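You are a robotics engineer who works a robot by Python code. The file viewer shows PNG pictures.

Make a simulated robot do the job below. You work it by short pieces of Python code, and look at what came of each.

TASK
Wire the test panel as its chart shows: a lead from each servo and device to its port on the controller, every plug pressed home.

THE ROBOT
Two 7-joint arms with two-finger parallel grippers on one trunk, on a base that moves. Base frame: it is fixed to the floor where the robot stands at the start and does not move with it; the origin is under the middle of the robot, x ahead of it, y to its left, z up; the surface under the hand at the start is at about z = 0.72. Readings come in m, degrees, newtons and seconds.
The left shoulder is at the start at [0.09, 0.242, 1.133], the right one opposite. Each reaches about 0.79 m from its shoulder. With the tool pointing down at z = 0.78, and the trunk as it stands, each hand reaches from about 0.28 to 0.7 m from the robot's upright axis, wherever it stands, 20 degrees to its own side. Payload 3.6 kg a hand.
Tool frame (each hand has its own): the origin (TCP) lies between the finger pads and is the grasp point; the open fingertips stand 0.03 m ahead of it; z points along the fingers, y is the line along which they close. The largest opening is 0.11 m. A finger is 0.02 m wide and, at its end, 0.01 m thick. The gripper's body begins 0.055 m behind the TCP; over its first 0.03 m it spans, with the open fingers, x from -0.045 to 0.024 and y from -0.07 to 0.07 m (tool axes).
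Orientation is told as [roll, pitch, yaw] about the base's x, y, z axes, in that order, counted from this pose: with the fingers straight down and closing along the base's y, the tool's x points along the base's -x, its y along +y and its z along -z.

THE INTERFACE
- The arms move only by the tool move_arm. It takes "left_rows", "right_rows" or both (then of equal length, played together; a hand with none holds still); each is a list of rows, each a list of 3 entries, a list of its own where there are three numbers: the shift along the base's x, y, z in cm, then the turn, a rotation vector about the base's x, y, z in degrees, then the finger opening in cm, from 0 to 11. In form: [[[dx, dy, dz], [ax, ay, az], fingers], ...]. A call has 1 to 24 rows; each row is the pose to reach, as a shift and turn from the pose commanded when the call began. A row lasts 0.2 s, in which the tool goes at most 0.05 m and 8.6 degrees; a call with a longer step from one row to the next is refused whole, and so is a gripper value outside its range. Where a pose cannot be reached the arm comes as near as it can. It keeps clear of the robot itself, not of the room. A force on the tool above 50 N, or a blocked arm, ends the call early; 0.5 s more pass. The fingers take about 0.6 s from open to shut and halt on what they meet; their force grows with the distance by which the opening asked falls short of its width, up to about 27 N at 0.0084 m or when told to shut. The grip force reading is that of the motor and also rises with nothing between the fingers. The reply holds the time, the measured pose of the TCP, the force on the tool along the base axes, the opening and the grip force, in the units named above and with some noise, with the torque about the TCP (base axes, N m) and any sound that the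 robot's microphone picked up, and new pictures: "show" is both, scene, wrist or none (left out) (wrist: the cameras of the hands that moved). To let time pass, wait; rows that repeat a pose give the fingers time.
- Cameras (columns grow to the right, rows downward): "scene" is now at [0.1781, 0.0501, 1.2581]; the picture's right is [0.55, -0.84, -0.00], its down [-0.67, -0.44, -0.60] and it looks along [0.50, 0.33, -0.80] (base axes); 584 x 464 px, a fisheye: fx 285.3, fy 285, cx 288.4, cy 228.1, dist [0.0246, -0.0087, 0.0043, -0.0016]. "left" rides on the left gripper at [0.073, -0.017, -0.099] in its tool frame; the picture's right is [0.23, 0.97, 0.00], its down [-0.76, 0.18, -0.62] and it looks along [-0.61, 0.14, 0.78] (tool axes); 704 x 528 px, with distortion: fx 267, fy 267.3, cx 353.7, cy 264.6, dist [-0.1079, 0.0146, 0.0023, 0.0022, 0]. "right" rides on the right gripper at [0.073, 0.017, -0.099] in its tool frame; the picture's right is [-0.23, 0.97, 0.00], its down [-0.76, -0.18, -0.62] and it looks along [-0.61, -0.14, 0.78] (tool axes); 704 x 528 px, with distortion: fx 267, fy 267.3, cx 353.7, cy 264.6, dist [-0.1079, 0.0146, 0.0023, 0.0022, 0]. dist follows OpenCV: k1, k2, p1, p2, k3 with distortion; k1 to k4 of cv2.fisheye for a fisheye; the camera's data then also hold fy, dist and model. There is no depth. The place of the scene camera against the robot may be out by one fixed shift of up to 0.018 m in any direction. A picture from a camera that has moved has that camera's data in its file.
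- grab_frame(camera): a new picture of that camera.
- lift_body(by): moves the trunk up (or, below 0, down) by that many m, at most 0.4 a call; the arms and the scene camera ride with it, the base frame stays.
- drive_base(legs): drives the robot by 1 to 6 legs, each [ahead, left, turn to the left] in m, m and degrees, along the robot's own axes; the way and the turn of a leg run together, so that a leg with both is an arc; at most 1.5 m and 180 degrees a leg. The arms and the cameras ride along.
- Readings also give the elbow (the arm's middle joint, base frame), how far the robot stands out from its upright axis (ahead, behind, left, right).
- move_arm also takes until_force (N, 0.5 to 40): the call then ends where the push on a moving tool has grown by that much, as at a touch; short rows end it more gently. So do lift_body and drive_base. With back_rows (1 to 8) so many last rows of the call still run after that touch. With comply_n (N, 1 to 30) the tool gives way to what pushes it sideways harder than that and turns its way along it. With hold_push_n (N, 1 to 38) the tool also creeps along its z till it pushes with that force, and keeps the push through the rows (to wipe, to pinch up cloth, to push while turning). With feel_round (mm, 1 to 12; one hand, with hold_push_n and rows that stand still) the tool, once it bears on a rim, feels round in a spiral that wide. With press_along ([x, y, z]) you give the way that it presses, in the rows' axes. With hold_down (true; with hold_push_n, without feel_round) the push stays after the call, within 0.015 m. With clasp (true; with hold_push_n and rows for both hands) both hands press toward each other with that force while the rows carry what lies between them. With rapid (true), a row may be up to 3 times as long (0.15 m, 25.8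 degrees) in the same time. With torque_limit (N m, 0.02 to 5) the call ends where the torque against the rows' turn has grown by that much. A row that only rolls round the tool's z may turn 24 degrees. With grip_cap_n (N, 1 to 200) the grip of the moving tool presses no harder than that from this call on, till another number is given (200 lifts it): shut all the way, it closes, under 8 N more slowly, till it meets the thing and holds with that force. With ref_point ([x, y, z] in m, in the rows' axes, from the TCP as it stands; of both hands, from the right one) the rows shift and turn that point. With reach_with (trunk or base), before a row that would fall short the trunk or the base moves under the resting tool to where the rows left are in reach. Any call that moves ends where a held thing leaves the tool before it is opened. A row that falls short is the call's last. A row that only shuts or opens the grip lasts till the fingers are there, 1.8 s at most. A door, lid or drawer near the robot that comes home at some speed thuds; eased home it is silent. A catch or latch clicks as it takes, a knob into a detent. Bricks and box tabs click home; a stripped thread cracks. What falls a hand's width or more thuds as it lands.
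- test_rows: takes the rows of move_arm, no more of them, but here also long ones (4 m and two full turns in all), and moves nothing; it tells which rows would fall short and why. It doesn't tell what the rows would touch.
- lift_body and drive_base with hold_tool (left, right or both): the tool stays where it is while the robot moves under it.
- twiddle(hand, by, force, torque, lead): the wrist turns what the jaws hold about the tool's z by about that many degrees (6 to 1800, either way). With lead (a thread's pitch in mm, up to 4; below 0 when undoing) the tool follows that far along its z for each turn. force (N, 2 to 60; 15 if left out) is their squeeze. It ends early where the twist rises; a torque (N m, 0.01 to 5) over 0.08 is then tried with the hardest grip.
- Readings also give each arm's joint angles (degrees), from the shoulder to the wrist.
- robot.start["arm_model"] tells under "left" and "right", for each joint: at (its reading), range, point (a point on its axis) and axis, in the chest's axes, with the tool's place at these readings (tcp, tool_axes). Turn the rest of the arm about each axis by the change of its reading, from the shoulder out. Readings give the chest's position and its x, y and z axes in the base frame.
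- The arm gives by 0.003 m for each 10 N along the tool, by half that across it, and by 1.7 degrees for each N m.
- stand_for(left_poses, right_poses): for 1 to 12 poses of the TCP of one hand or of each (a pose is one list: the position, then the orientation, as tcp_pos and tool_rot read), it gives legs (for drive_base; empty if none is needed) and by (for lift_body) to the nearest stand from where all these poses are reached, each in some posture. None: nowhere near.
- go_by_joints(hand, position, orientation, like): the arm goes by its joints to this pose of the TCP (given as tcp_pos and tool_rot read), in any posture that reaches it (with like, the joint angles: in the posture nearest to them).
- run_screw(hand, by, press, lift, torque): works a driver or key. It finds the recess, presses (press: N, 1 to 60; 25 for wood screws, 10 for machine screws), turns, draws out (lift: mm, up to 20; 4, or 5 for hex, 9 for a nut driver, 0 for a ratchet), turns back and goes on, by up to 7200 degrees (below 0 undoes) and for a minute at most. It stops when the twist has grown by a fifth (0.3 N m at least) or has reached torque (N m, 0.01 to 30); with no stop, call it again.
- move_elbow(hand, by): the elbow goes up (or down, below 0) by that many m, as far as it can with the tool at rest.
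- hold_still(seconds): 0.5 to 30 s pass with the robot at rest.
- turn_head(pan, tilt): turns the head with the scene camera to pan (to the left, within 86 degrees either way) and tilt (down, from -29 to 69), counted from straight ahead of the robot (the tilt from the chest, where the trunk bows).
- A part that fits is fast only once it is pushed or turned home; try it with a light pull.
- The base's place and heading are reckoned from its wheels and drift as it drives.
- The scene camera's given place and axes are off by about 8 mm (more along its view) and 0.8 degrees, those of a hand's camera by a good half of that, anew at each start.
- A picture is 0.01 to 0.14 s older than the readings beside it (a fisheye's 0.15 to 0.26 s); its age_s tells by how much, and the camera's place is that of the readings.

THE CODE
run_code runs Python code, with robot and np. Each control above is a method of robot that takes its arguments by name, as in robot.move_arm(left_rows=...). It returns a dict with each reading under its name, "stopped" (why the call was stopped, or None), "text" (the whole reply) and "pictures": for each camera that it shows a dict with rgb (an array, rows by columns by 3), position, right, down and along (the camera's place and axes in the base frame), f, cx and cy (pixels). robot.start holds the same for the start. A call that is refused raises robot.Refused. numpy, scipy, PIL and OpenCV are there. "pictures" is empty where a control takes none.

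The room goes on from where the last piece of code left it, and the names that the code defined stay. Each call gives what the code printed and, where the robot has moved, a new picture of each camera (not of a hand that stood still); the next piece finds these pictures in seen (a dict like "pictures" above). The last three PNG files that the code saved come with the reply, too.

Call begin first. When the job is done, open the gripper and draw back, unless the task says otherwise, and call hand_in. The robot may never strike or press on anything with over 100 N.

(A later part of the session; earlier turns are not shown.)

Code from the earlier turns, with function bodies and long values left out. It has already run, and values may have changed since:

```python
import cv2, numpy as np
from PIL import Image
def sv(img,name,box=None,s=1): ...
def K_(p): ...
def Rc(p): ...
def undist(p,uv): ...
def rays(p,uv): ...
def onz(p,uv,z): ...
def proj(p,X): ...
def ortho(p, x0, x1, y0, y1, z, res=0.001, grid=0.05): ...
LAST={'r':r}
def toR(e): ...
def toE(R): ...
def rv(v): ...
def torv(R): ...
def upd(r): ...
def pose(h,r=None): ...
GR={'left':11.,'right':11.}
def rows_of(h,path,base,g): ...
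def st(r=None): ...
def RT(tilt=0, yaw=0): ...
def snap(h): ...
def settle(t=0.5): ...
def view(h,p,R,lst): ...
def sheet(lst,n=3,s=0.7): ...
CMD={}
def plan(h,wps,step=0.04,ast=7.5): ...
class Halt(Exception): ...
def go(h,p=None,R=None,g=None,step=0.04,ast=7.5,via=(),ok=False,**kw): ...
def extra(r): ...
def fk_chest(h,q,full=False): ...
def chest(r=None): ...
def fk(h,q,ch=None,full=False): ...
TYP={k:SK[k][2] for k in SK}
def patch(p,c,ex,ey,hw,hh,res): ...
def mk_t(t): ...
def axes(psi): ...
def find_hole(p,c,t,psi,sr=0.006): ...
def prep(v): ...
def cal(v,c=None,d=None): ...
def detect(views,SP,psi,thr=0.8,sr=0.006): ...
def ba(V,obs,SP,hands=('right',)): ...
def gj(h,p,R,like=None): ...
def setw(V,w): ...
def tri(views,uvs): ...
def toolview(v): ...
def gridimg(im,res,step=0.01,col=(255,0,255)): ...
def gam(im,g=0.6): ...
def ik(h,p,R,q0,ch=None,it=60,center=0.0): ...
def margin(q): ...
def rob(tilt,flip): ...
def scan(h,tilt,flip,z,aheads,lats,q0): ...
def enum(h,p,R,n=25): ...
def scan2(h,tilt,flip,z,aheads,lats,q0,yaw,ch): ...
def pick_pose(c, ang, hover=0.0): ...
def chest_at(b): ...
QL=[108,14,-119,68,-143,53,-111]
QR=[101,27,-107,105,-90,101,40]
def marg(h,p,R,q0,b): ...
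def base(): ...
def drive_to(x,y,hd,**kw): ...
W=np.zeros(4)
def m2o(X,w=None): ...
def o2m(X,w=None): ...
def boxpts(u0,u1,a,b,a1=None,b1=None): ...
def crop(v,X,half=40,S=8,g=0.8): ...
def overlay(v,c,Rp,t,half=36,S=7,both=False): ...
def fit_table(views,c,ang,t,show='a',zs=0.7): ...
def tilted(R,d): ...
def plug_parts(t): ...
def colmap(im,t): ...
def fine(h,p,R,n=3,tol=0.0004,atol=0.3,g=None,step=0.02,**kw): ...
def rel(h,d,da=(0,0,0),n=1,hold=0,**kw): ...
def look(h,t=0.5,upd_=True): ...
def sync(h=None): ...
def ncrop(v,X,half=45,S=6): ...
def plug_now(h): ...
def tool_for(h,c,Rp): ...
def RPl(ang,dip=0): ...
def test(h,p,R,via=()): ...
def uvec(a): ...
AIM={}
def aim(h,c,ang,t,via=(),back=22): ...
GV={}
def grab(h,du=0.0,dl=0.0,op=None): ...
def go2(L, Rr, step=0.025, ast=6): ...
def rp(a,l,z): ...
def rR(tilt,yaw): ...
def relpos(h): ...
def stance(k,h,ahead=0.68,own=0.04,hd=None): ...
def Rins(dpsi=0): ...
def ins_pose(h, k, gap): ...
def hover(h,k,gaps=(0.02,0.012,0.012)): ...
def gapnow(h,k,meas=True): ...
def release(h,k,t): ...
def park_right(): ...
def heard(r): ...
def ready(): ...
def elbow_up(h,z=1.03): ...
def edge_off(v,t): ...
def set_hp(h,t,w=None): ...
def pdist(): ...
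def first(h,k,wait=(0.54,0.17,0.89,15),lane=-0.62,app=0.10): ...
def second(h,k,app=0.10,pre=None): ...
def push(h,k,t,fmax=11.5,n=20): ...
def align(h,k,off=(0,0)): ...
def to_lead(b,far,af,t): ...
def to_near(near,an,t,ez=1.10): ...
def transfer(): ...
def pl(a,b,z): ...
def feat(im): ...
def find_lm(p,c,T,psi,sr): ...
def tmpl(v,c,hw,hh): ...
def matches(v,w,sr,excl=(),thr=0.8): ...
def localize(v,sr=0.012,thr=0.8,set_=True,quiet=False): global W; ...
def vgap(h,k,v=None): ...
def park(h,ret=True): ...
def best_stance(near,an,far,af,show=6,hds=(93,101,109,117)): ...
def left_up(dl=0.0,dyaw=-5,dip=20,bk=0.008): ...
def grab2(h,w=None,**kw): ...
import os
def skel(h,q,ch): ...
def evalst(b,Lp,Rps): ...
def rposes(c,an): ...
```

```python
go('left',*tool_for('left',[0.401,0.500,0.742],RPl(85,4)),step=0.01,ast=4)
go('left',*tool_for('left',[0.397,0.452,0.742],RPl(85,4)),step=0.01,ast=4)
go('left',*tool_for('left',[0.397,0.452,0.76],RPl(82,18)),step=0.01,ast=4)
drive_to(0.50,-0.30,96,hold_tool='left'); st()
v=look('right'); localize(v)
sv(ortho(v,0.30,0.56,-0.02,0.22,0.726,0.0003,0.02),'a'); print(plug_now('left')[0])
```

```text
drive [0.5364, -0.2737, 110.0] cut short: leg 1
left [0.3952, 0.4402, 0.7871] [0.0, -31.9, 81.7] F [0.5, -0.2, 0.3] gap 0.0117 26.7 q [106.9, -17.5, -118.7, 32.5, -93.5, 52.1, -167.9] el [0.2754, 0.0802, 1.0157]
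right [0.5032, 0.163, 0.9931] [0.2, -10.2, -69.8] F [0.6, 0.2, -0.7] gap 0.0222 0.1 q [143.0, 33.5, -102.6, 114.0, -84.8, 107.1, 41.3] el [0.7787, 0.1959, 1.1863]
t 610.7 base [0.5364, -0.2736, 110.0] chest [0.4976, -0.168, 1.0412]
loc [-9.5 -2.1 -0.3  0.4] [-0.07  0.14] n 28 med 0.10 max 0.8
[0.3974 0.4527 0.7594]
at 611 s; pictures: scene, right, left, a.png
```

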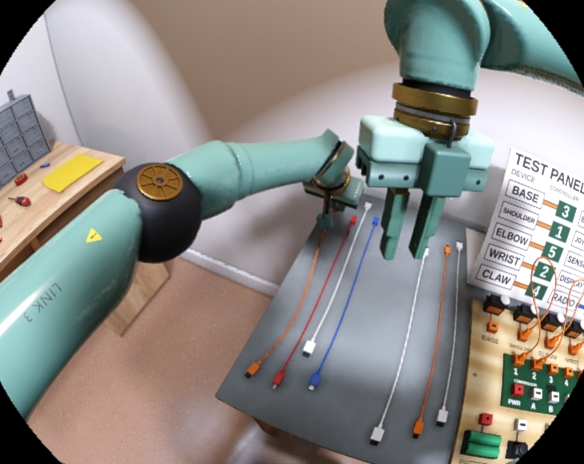

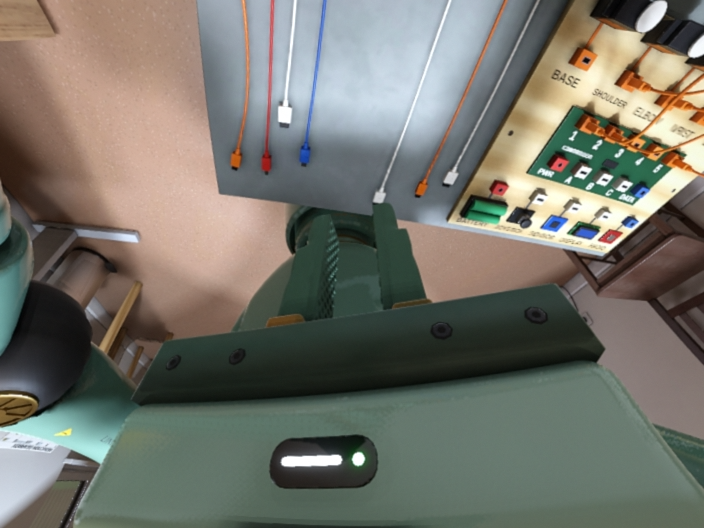

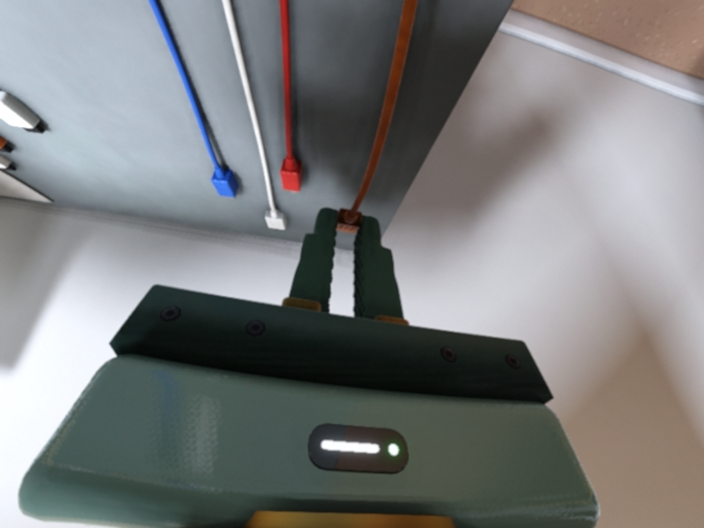

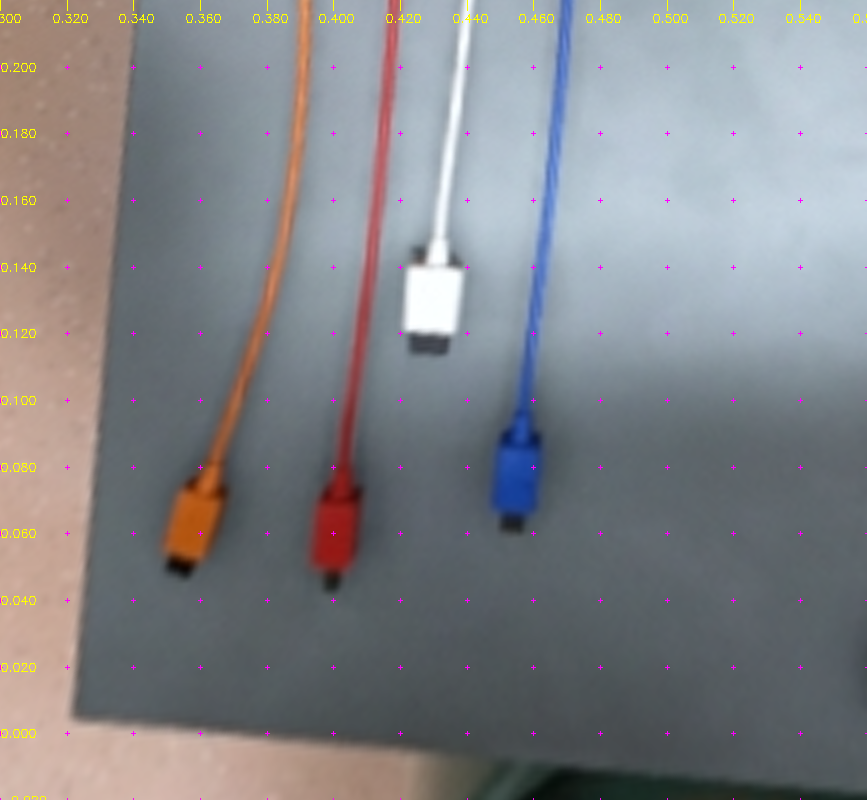

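```python
b=base(); drive_to(b[0],b[1],98,hold_tool='left'); drive_to(0.50,-0.30,97,hold_tool='left'); st()
print(evalst(base(),CMD['left'],rposes((0.358,0.064),-107)))
n=o2m([0.358,0.064,0]); to_near(n[:2],-107,'o',ez=1.0)
```

```text
drive [0.5379, -0.2745, 98.1] 
drive [0.4959, -0.3002, 97.5] 
left [0.3914, 0.4407, 0.7877] [0.2, -31.6, 81.4] F [0.3, 0.3, -0.7] gap 0.0117 27.0 q [113.5, -0.1, -123.9, 52.9, -100.0, 48.7, -148.3] el [0.2302, 0.112, 1.0499]
right [0.5626, 0.1328, 0.9928] [0.1, -10.2, -82.8] F [0.3, 0.5, 0.2] gap 0.0222 0.1 q [143.0, 33.5, -102.6, 114.0, -84.8, 107.1, 41.3] el [0.8426, 0.1057, 1.187]
t 616.6 base [0.496, -0.3001, 97.5] chest [0.4856, -0.1879, 1.0406]
[20, 53, 28, np.float64(0.108)]
plug [0.3561 0.0607 0.7241] ang -107.0 score 0.908
plug [0.3564 0.0617 0.7238] ang -107.0 score 0.909
[97.1, 4.4, -100.8, 80.8, -74.0, 84.9, 63.6]
[0.6784, 0.1655, 0.9726]
at 623 s; pictures: scene, right, left, a.png
```

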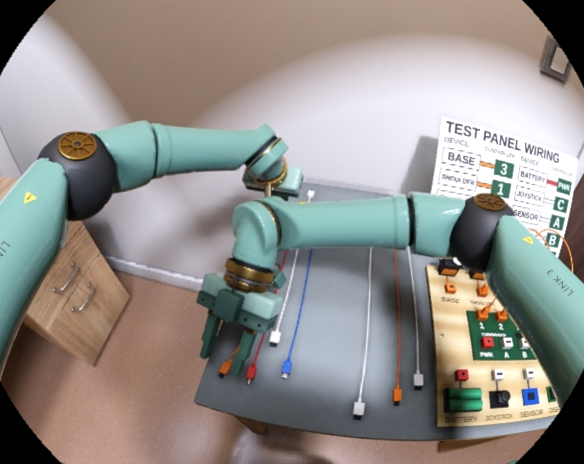

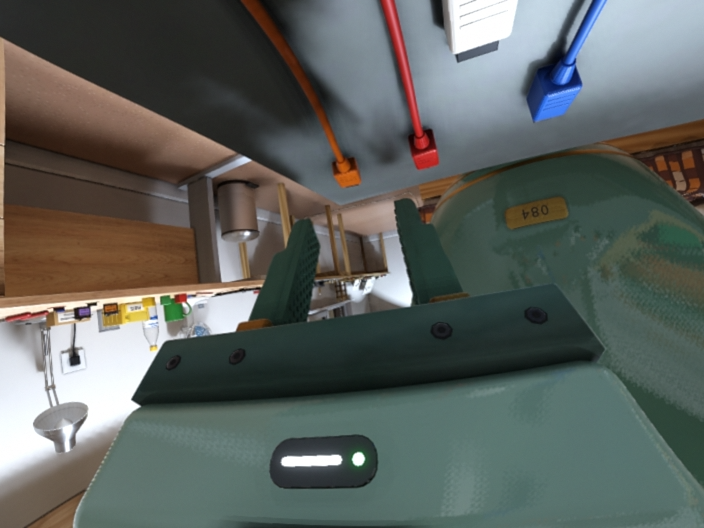

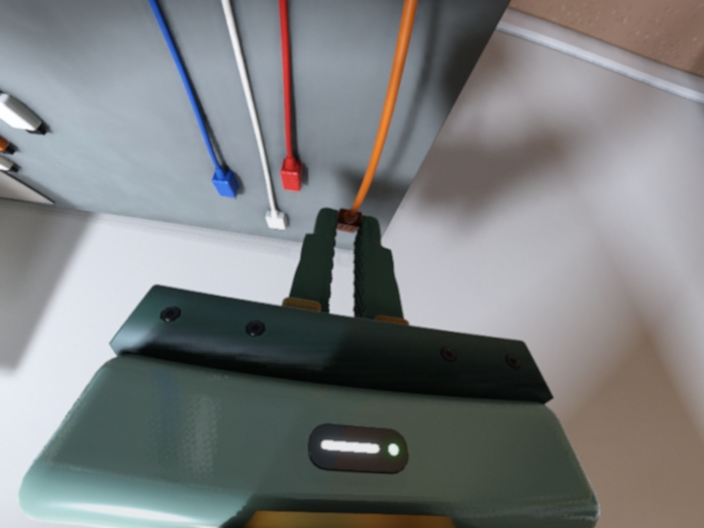

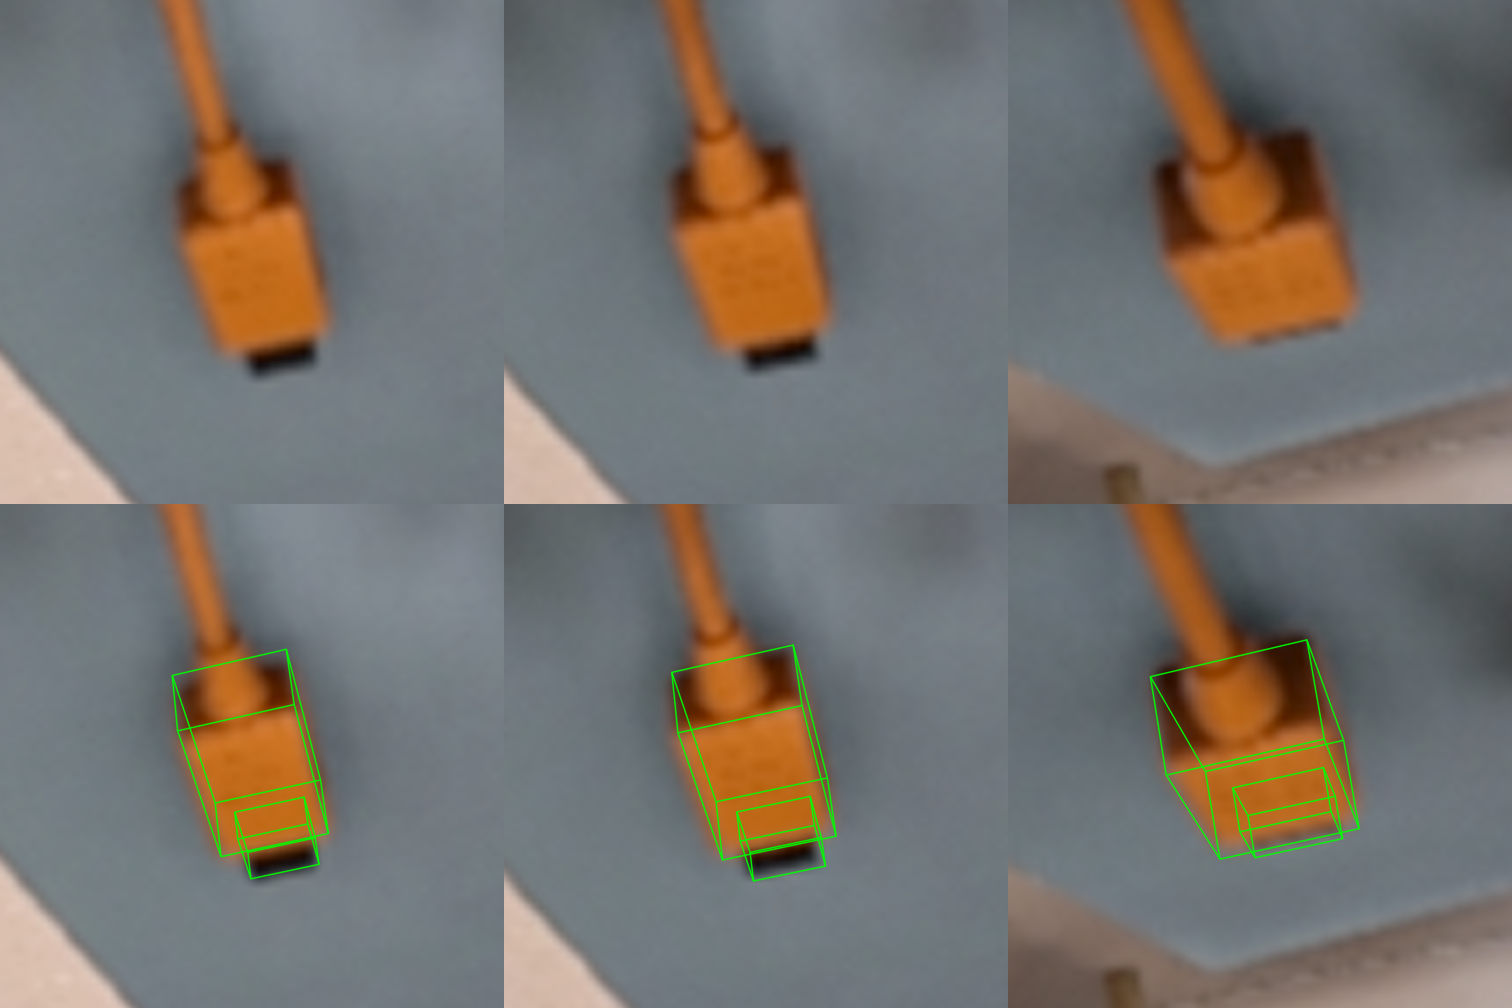

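```python
grab2('right',du=0.0)
transfer()
first('right','CLAW',lane=-0.64)
```

```text
STOPPED: stopped in row 8 (right hand): the force on the tool changed by as much as was asked; the commanded pose now lies on the row's line, as far along as the tool got
touch dz 0.3 mm [0.0, 0.0, 1.03]
gap 0.0119 26.8 [-0.7, 0.2, 1.6]
[-0.25 -0.35 -0.4  -0.05]
hp right [np.float64(-0.4), np.float64(-0.05)] -0.3
drive [0.9639, -0.6398, 84.6] 
drive [0.9719, -0.4684, 84.9] 
loc [-18.   -0.9  -0.    1.2] [-0.   -0.07] n 32 med 0.09 max 1.0
loc [-17.1  -1.3   0.6   1.2] [ 0.02 -0.12] n 24 med 0.10 max 1.0
loc [-15.9  -0.9   0.2   1.1] [0.06 0.07] n 13 med 0.06 max 0.5
0.262454676181882 [115.0, 10.9, -118.3, 86.1, -146.3, 67.9, 76.0] [0.32, 0.26, -0.14]
at 663 s; pictures: scene, right, left, b.png, a.png
```

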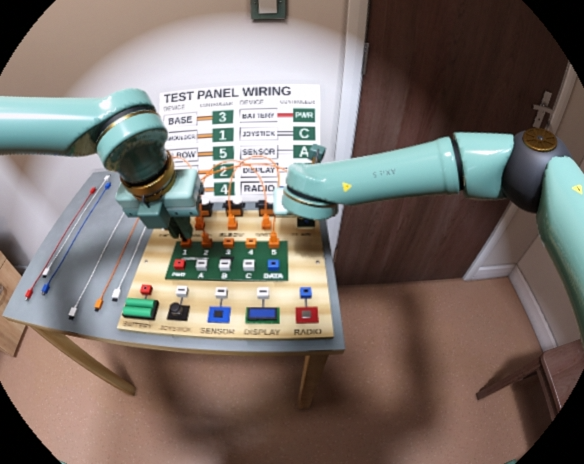

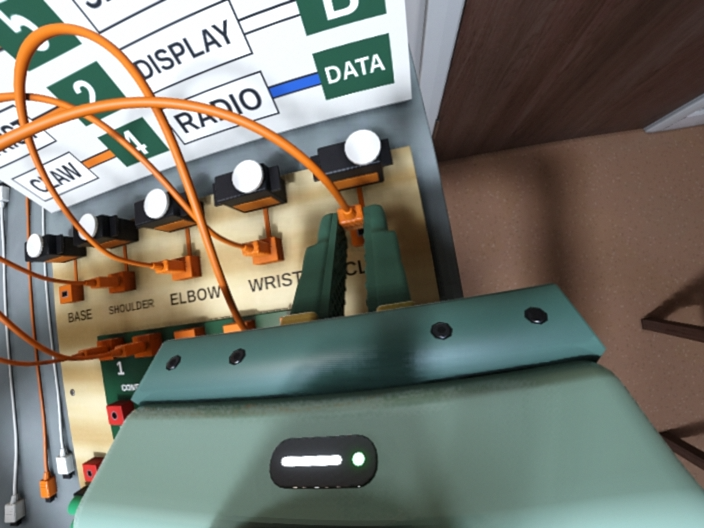

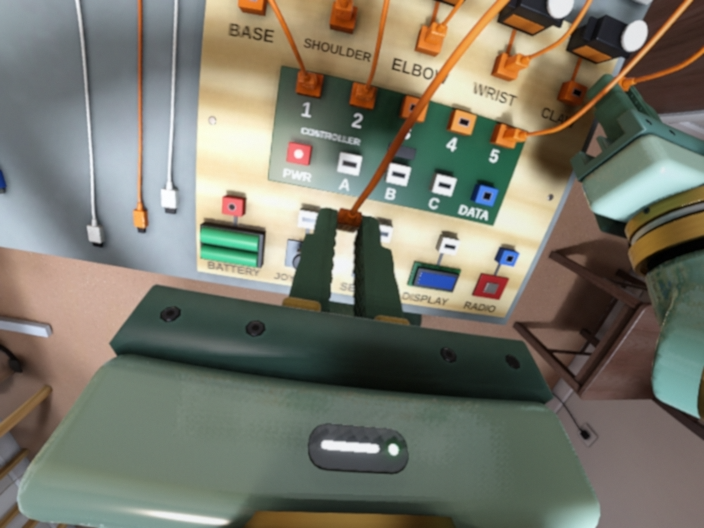

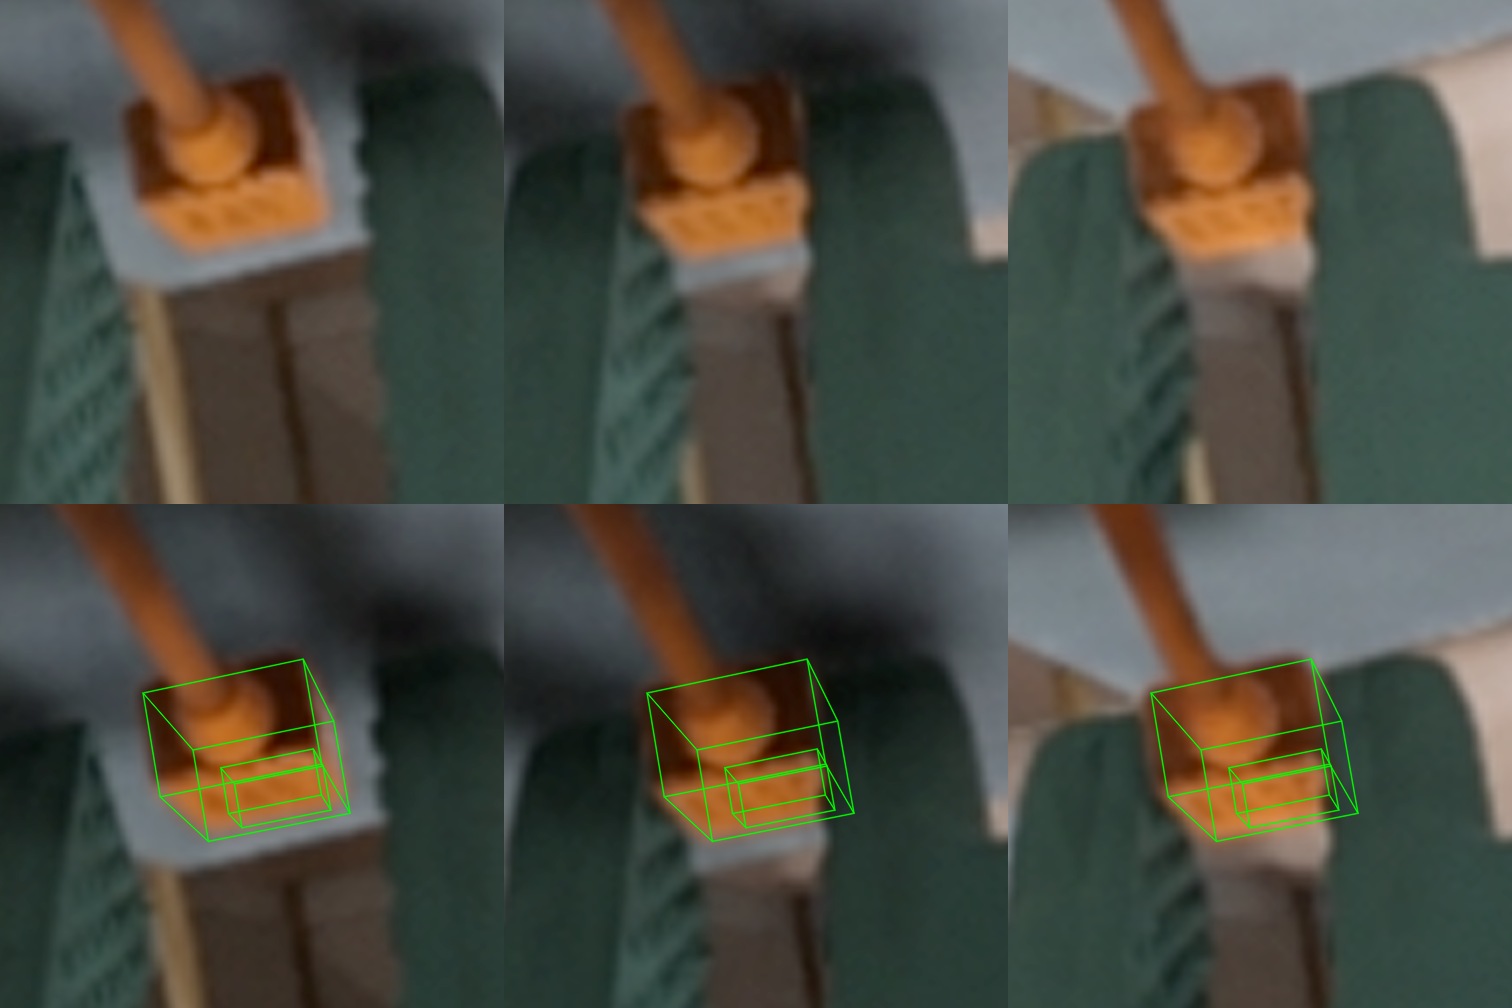

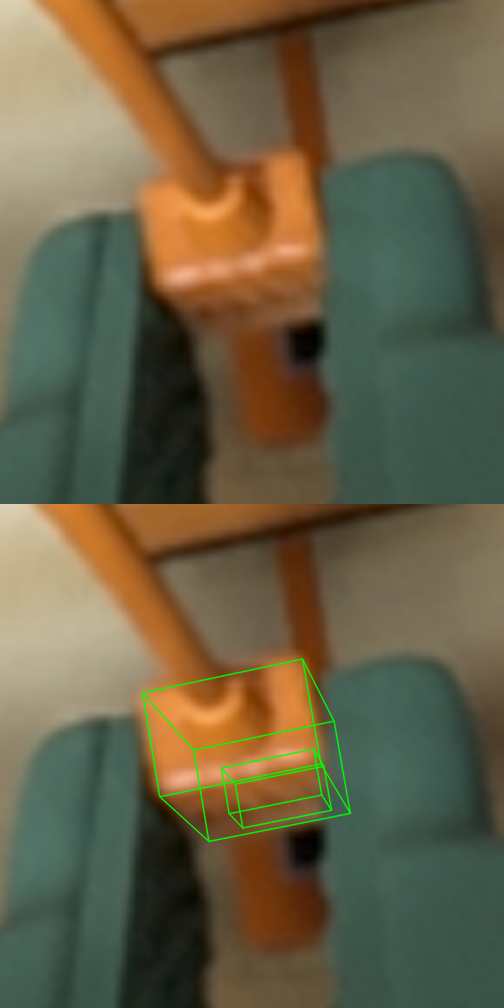

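```python
def do(h,k):
    align(h,k); ok=push(h,k,TYP[k])
    if not ok: raise Halt('not home')
    release(h,k,TYP[k])
do('right','CLAW'); park('right')
second('left','4')
```

```text
loc [-16.9  -1.5   1.3   1.4] [-0.07 -0.2 ] n 15 med 0.09 max 0.7
vgap [-0.4  0.1 11.1] 15
vgap [-0.5  0.7 11.1] 15
vgap [ 0.5  0.3 10.3] 15
vgap [ 0.4  0.3 10.4] 15
STOPPED: stopped in row 10 (right hand): the force on the tool changed by as much as was asked; the commanded pose now lies on the row's line, as far along as the tool got
touch [-0.22  2.65 -0.02] [ 0.7 -0.2  5.7] []
2.5N@5.5 4.0N@5.3 4.1N@4.1 5.3N@3.4 5.0N@1.3 4.5N@0.7 5.0N@0.7 5.2N@-1.0* 8.2N@-1.1 9.9N@-1.1 13.9N@-1.2
ok True ['heard: snap'] [ 1.49  0.99 13.95] [-0.  -0.4 -1.2]
unloaded [-1.97, 0.07, 1.76]
open 0.0222 [-2.1, -0.52, 0.09] 0.0]
0.0]
drive [0.9442, -0.5212, 85.5] 
loc [-18.2   0.7   0.2   1.1] [0.02 0.04] n 31 med 0.09 max 0.5
loc [-19.1   1.1  -0.6   1.2] [ 0.01 -0.03] n 32 med 0.09 max 0.9
loc [-18.6   0.1   0.    1. ] [-0.    0.04] n 22 med 0.13 max 0.7
[119.6, 7.7, -127.2, 86.7, -140.9, 61.8, 84.4] [0.09, -0.4, 0.05]
at 702 s; pictures: scene, right, left, a.png
```

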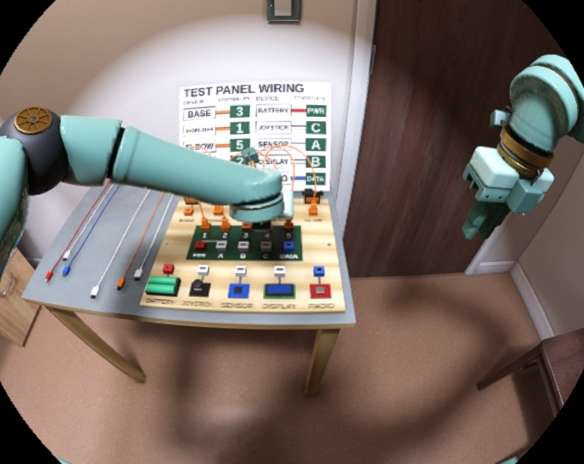

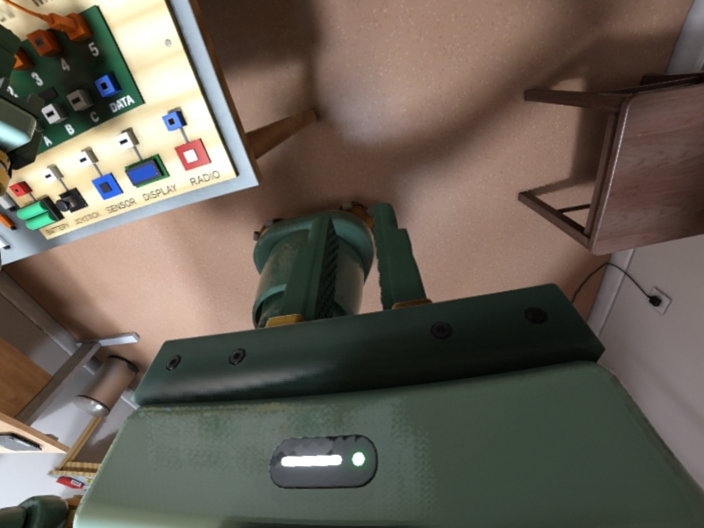

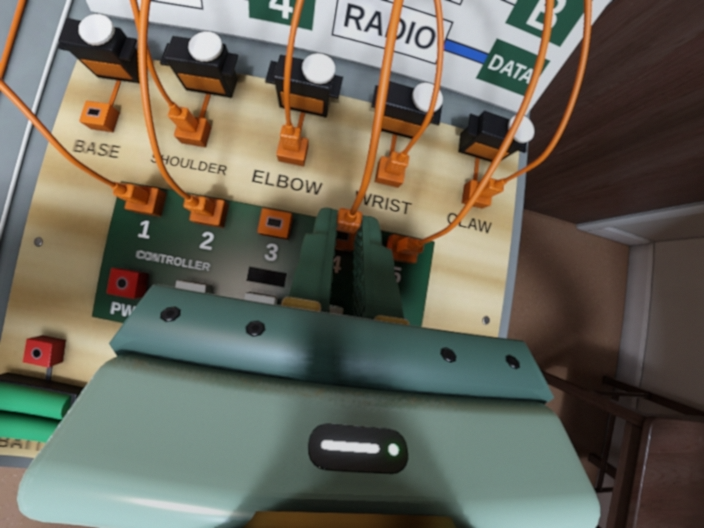

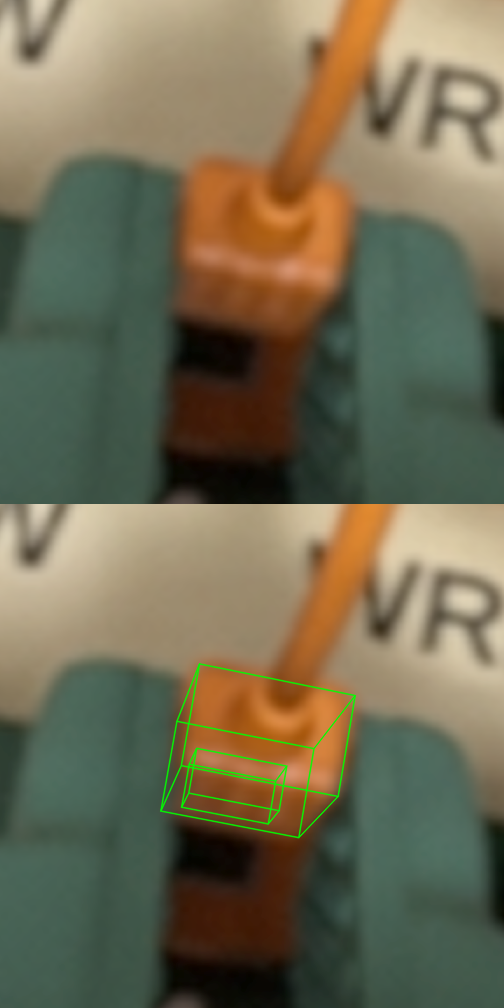

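```python
do('left','4'); park('left'); s=snap('scene'); sv(s,'b',(130,60,410,340),4)
ready()
```

```text
loc [-18.7   0.5   0.4   1.3] [ 0.23 -0.01] n 21 med 0.19 max 0.9
vgap [ 0.3 -0.6 11.7] 21
vgap [-0.7 -0.  11.9] 22
vgap [-0.6 -0.  11.9] 22
vgap [ 0.6  0.2 11.3] 21
STOPPED: stopped in row 10 (left hand): the force on the tool changed by as much as was asked; the commanded pose now lies on the row's line, as far along as the tool got
touch [-0.34 -1.58 -2.31] [0.2 0.2 5.2] []
0.8N@5.3 3.5N@5.2 5.1N@4.5 6.2N@4.0 6.5N@3.7 6.9N@3.7 5.1N@0.8* 5.6N@0.2 8.9N@0.2 10.4N@0.1 12.3N@0.1
ok True ['heard: snap'] [-1.41 -2.81 12.34] [-0.  -0.2  0.1]
unloaded [2.07, 0.62, 2.82]
open 0.022 [0.35, 0.41, 0.41] .0]
.0]
at 739 s; pictures: scene, right, left, a.png, b.png
```

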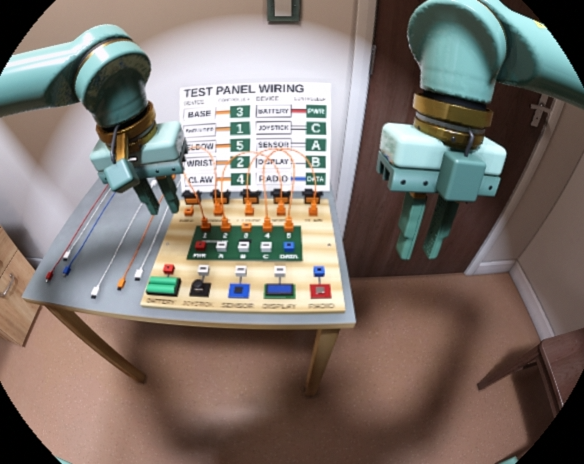

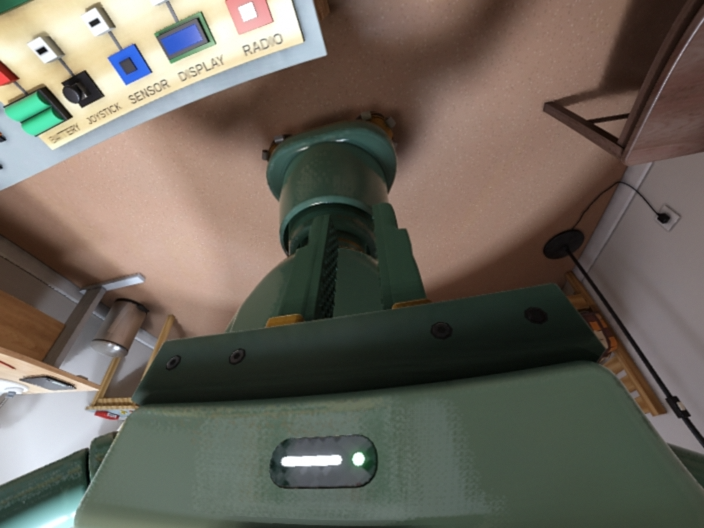

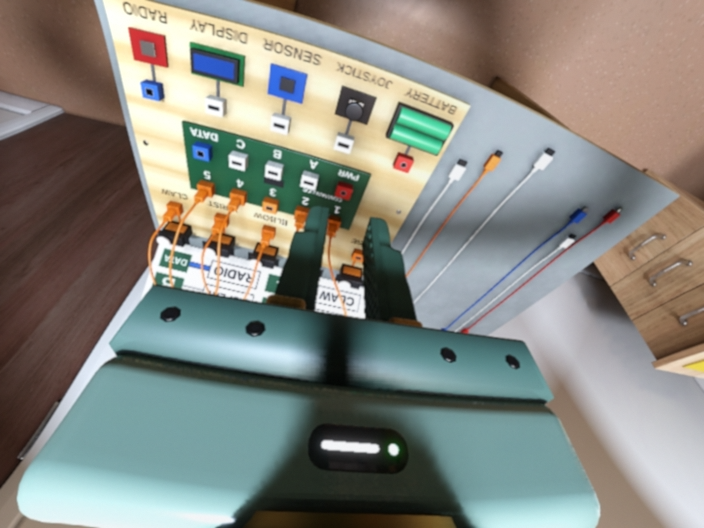

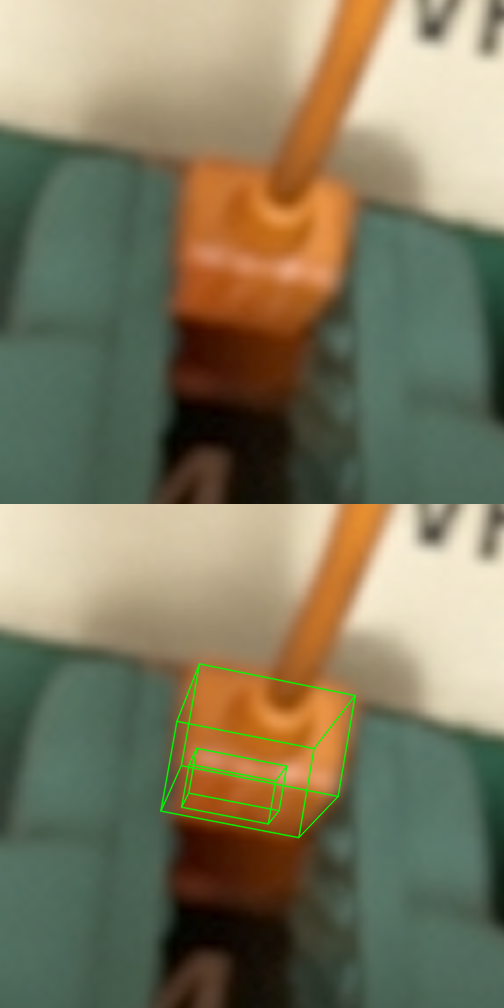

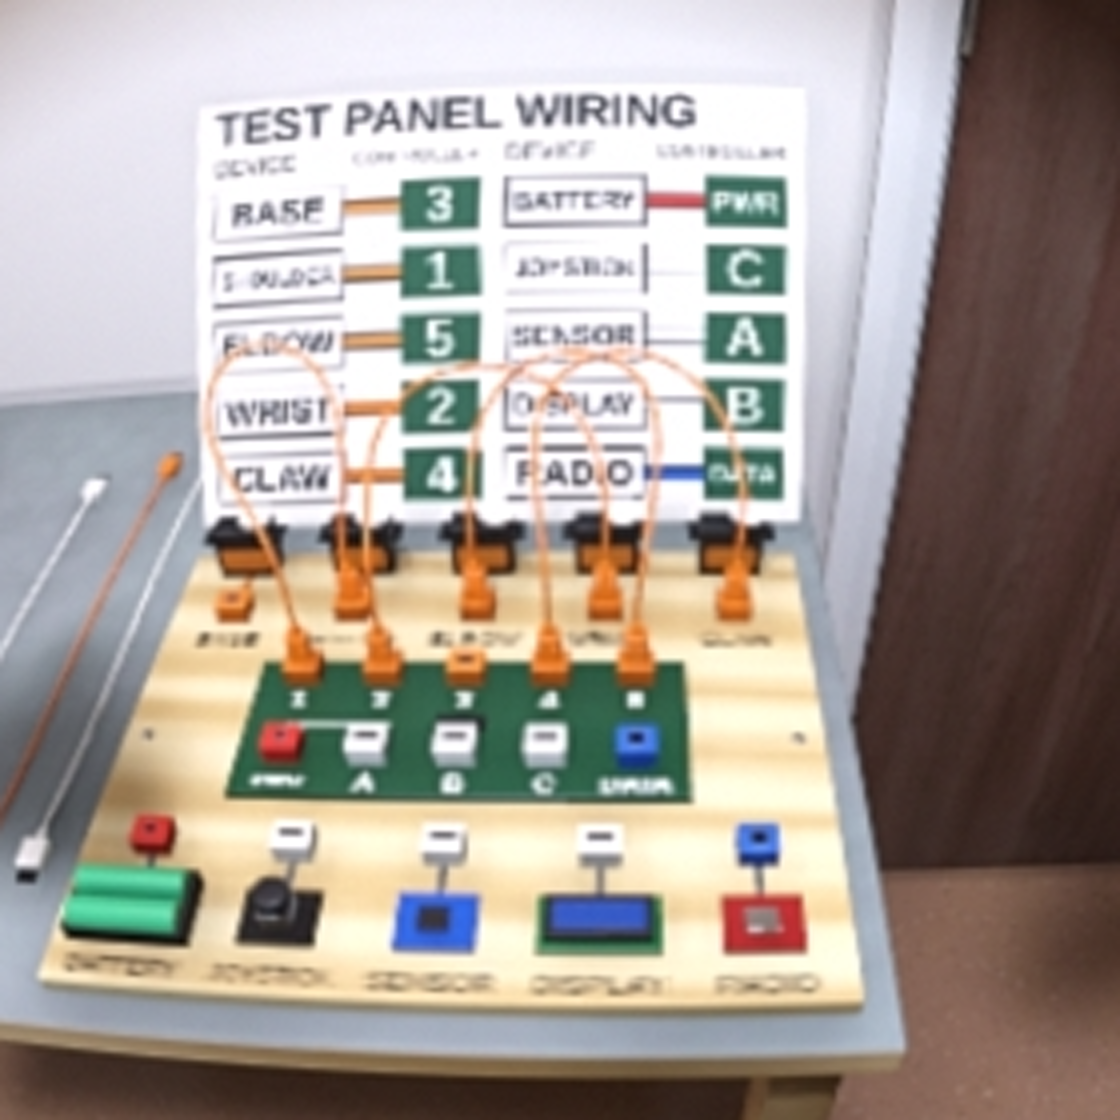

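```python
go('right',rp(0.42,-0.28,1.0),rR(-5,180))
b=m2o([0.67,-0.33,0]); b0=base(); drive_to(b[0],b0[1],91); drive_to(b[0],b[1],91)
localize(look('right'))
c=m2o([0.60,0.22,0]); go('left',[c[0],c[1],0.90],RT(0,W[3]),g=3); v=look('left'); localize(v)
s=snap('scene')
sv(ortho(v,0.42,0.76,0.10,0.36,0.7225,0.0004,0.02),'a'); sv(ortho(s,0.32,0.78,-0.04,0.56,0.724,0.0007,0.05),'b'); st()
```

```text
drive [0.6604, -0.5263, 91.2] 
drive [0.6605, -0.3337, 91.0] 
loc [-22.1  -2.2   0.3   1.2] [0.17 0.08] n 25 med 0.10 max 1.0
loc [-20.1  -3.1   0.    1.1] [-0.08 -0.06] n 13 med 0.13 max 0.5
left [0.5778, 0.2094, 0.9003] [-0.1, -0.2, 86.2] F [0.1, 0.1, 0.1] gap 0.0297 0.0 q [130.9, 19.0, -115.5, 93.9, -92.5, 86.2, -143.7] el [0.3368, 0.0689, 1.1665]
right [0.9364, 0.0924, 0.9981] [0.1, -5.2, -89.1] F [0.3, -0.1, 0.2] gap 0.0219 0.2 q [151.0, 62.4, -114.7, 122.0, -101.1, 118.2, 16.5] el [1.162, -0.0679, 1.1629]
t 750.1 base [0.6605, -0.3339, 91.0] chest [0.6609, -0.2255, 1.0573]
at 750 s; pictures: scene, right, left, a.png, b.png
```

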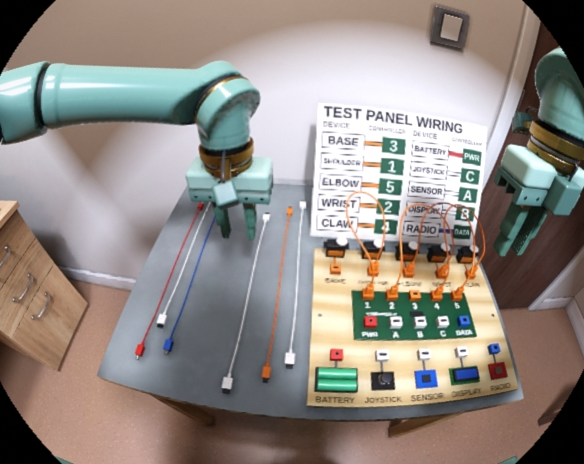

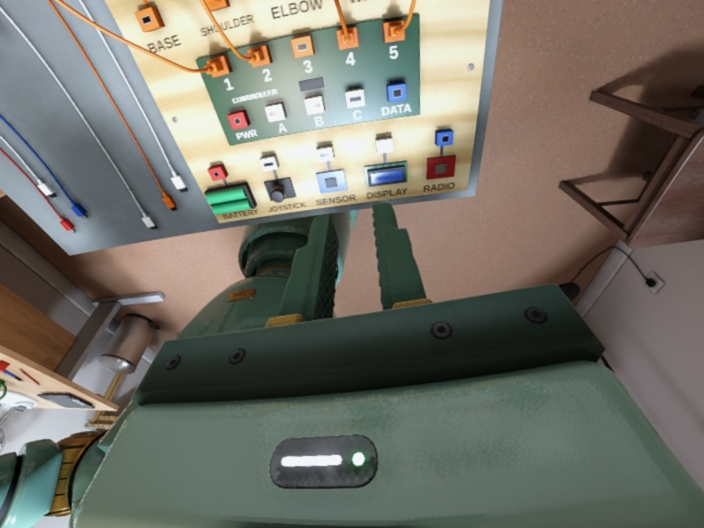

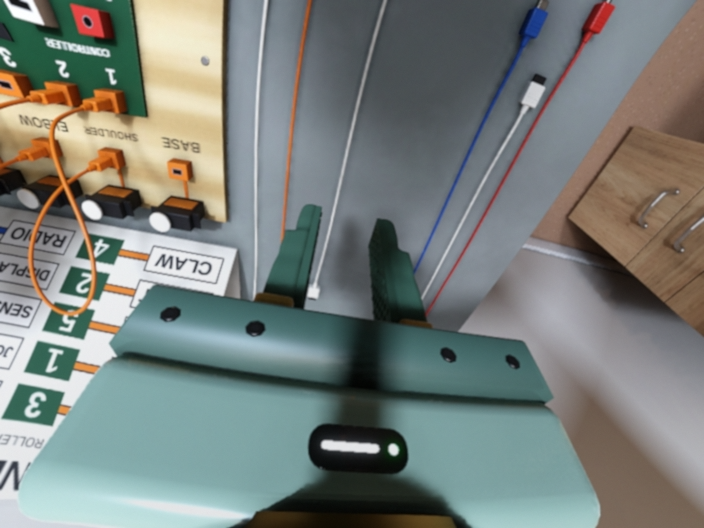

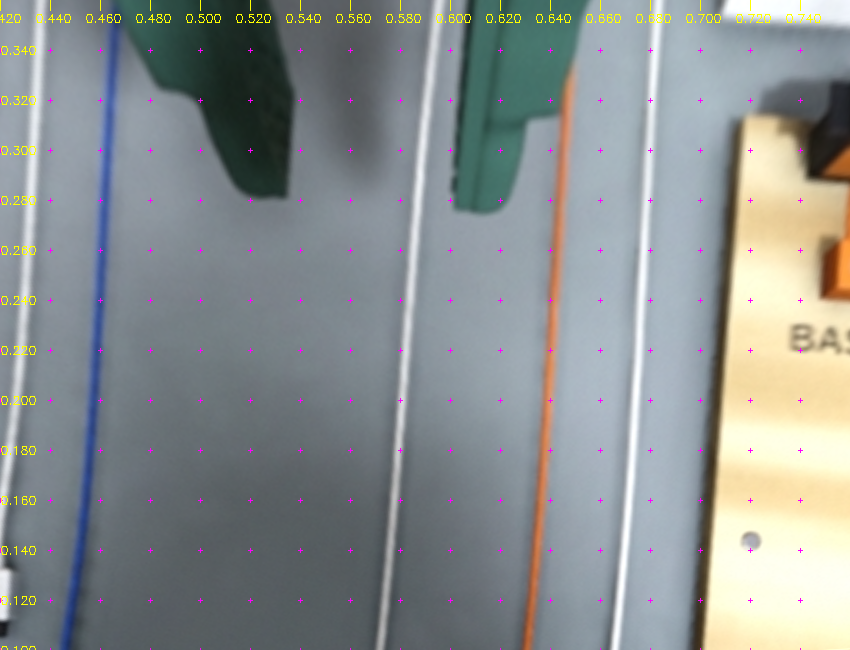

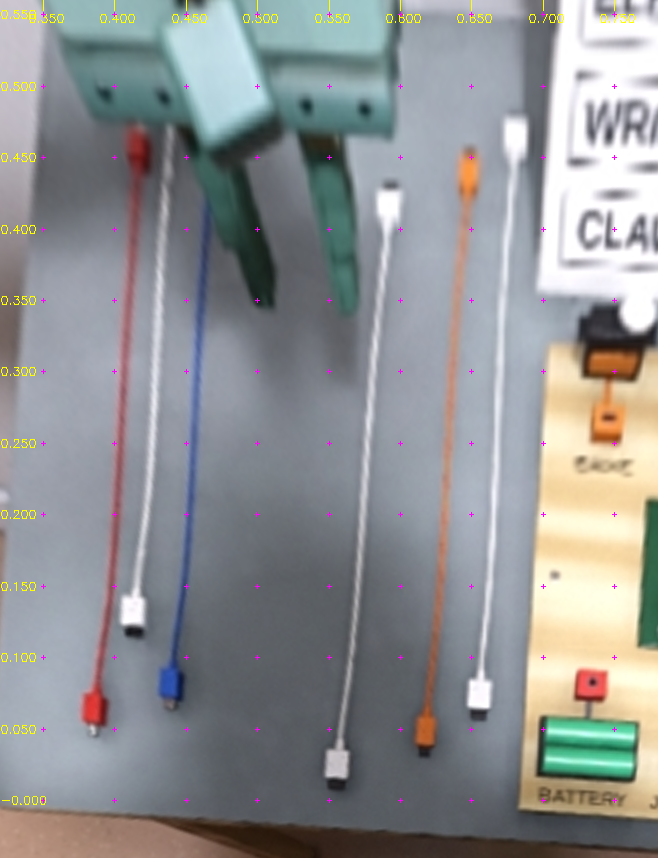

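```python
def Rcab(ang): return toR([0,0,ang])
def pinch(c,ang):
    R=Rcab(ang)
    go('left',[c[0],c[1],0.80],R,g=1.8); look('left')
    go('left',[c[0],c[1],0.756],R,step=0.015); v=look('left')
    r=rel('left',[0,0,-0.012],n=14,until_force=2.5)
    if not r['stopped']: raise Halt('no touch')
    settle(); sync('left'); print('touch z',CMD['left'][0],LAST['r']['left_mean force'])
    GR['left']=0; r=rel('left',[0,0,0],hold=5,grip_cap_n=12); print('gap',r['left_finger_gap'],r['left_grasp_force'])
pinch((0.582,0.214),86)
rel('left',[0,0,0.04],n=6); r=settle(1.0); print(r['left_finger_gap']); s=snap('scene'); sv(s,'a',(150,170,350,420),4)
```

```text
STOPPED: stopped in row 11 (left hand): the force on the tool changed by as much as was asked; the commanded pose now lies on the row's line, as far along as the tool got
touch z [0.5821 0.2159 0.7498] [-0.25, -1.58, 2.35]
gap 0.0024 11.9
0.0024
at 761 s; pictures: scene, left, a.png
```

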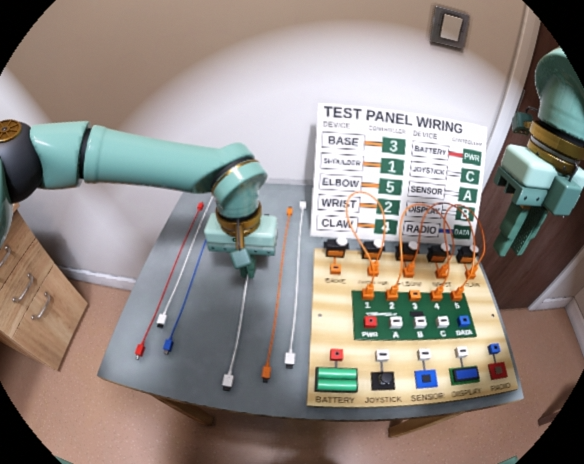

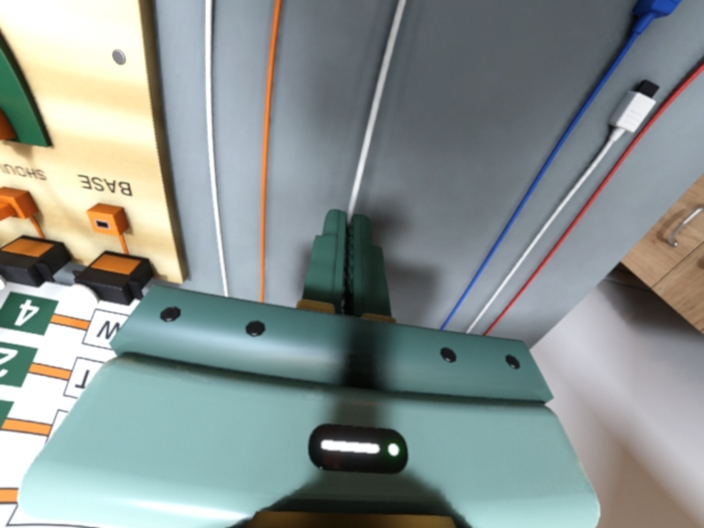

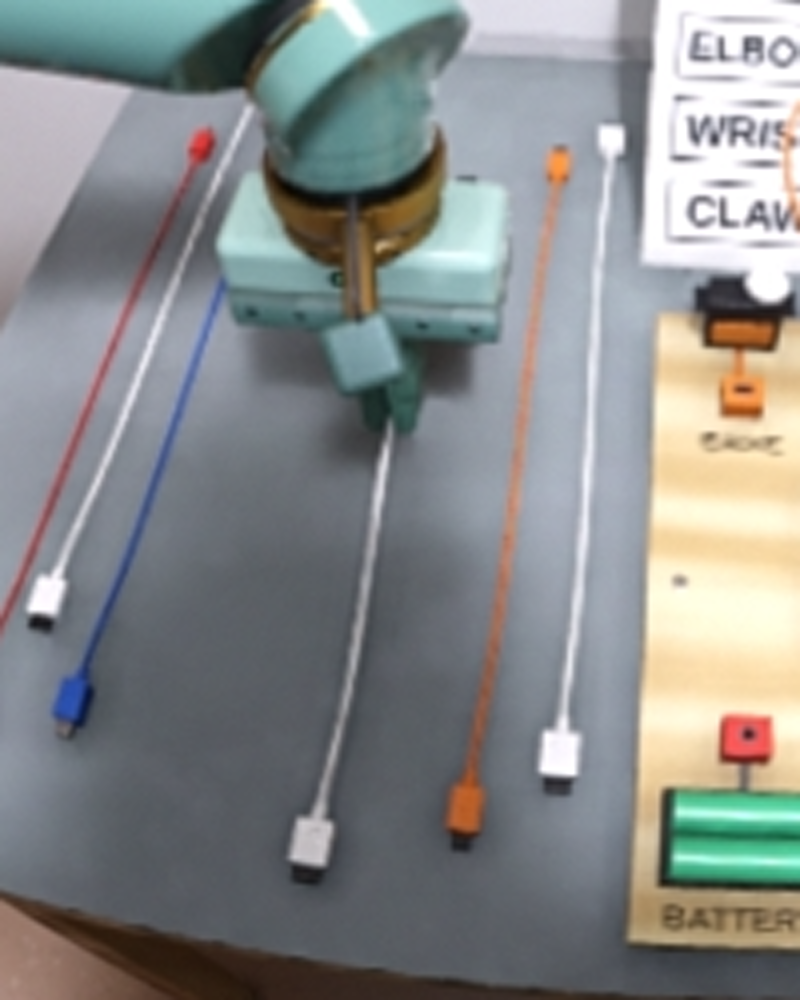

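```python
rel('left',[0,0,0.025],n=4); rel('left',[-0.08,0.012,0],n=14); settle(); s1=snap('scene')
upd(robot.turn_head(pan=10,tilt=45)); s1=snap('scene')
sv(ortho(s1,0.32,0.78,-0.04,0.56,0.724,0.0007,0.05),'a')
```

```text
at 767 s; pictures: scene, left, a.png
```

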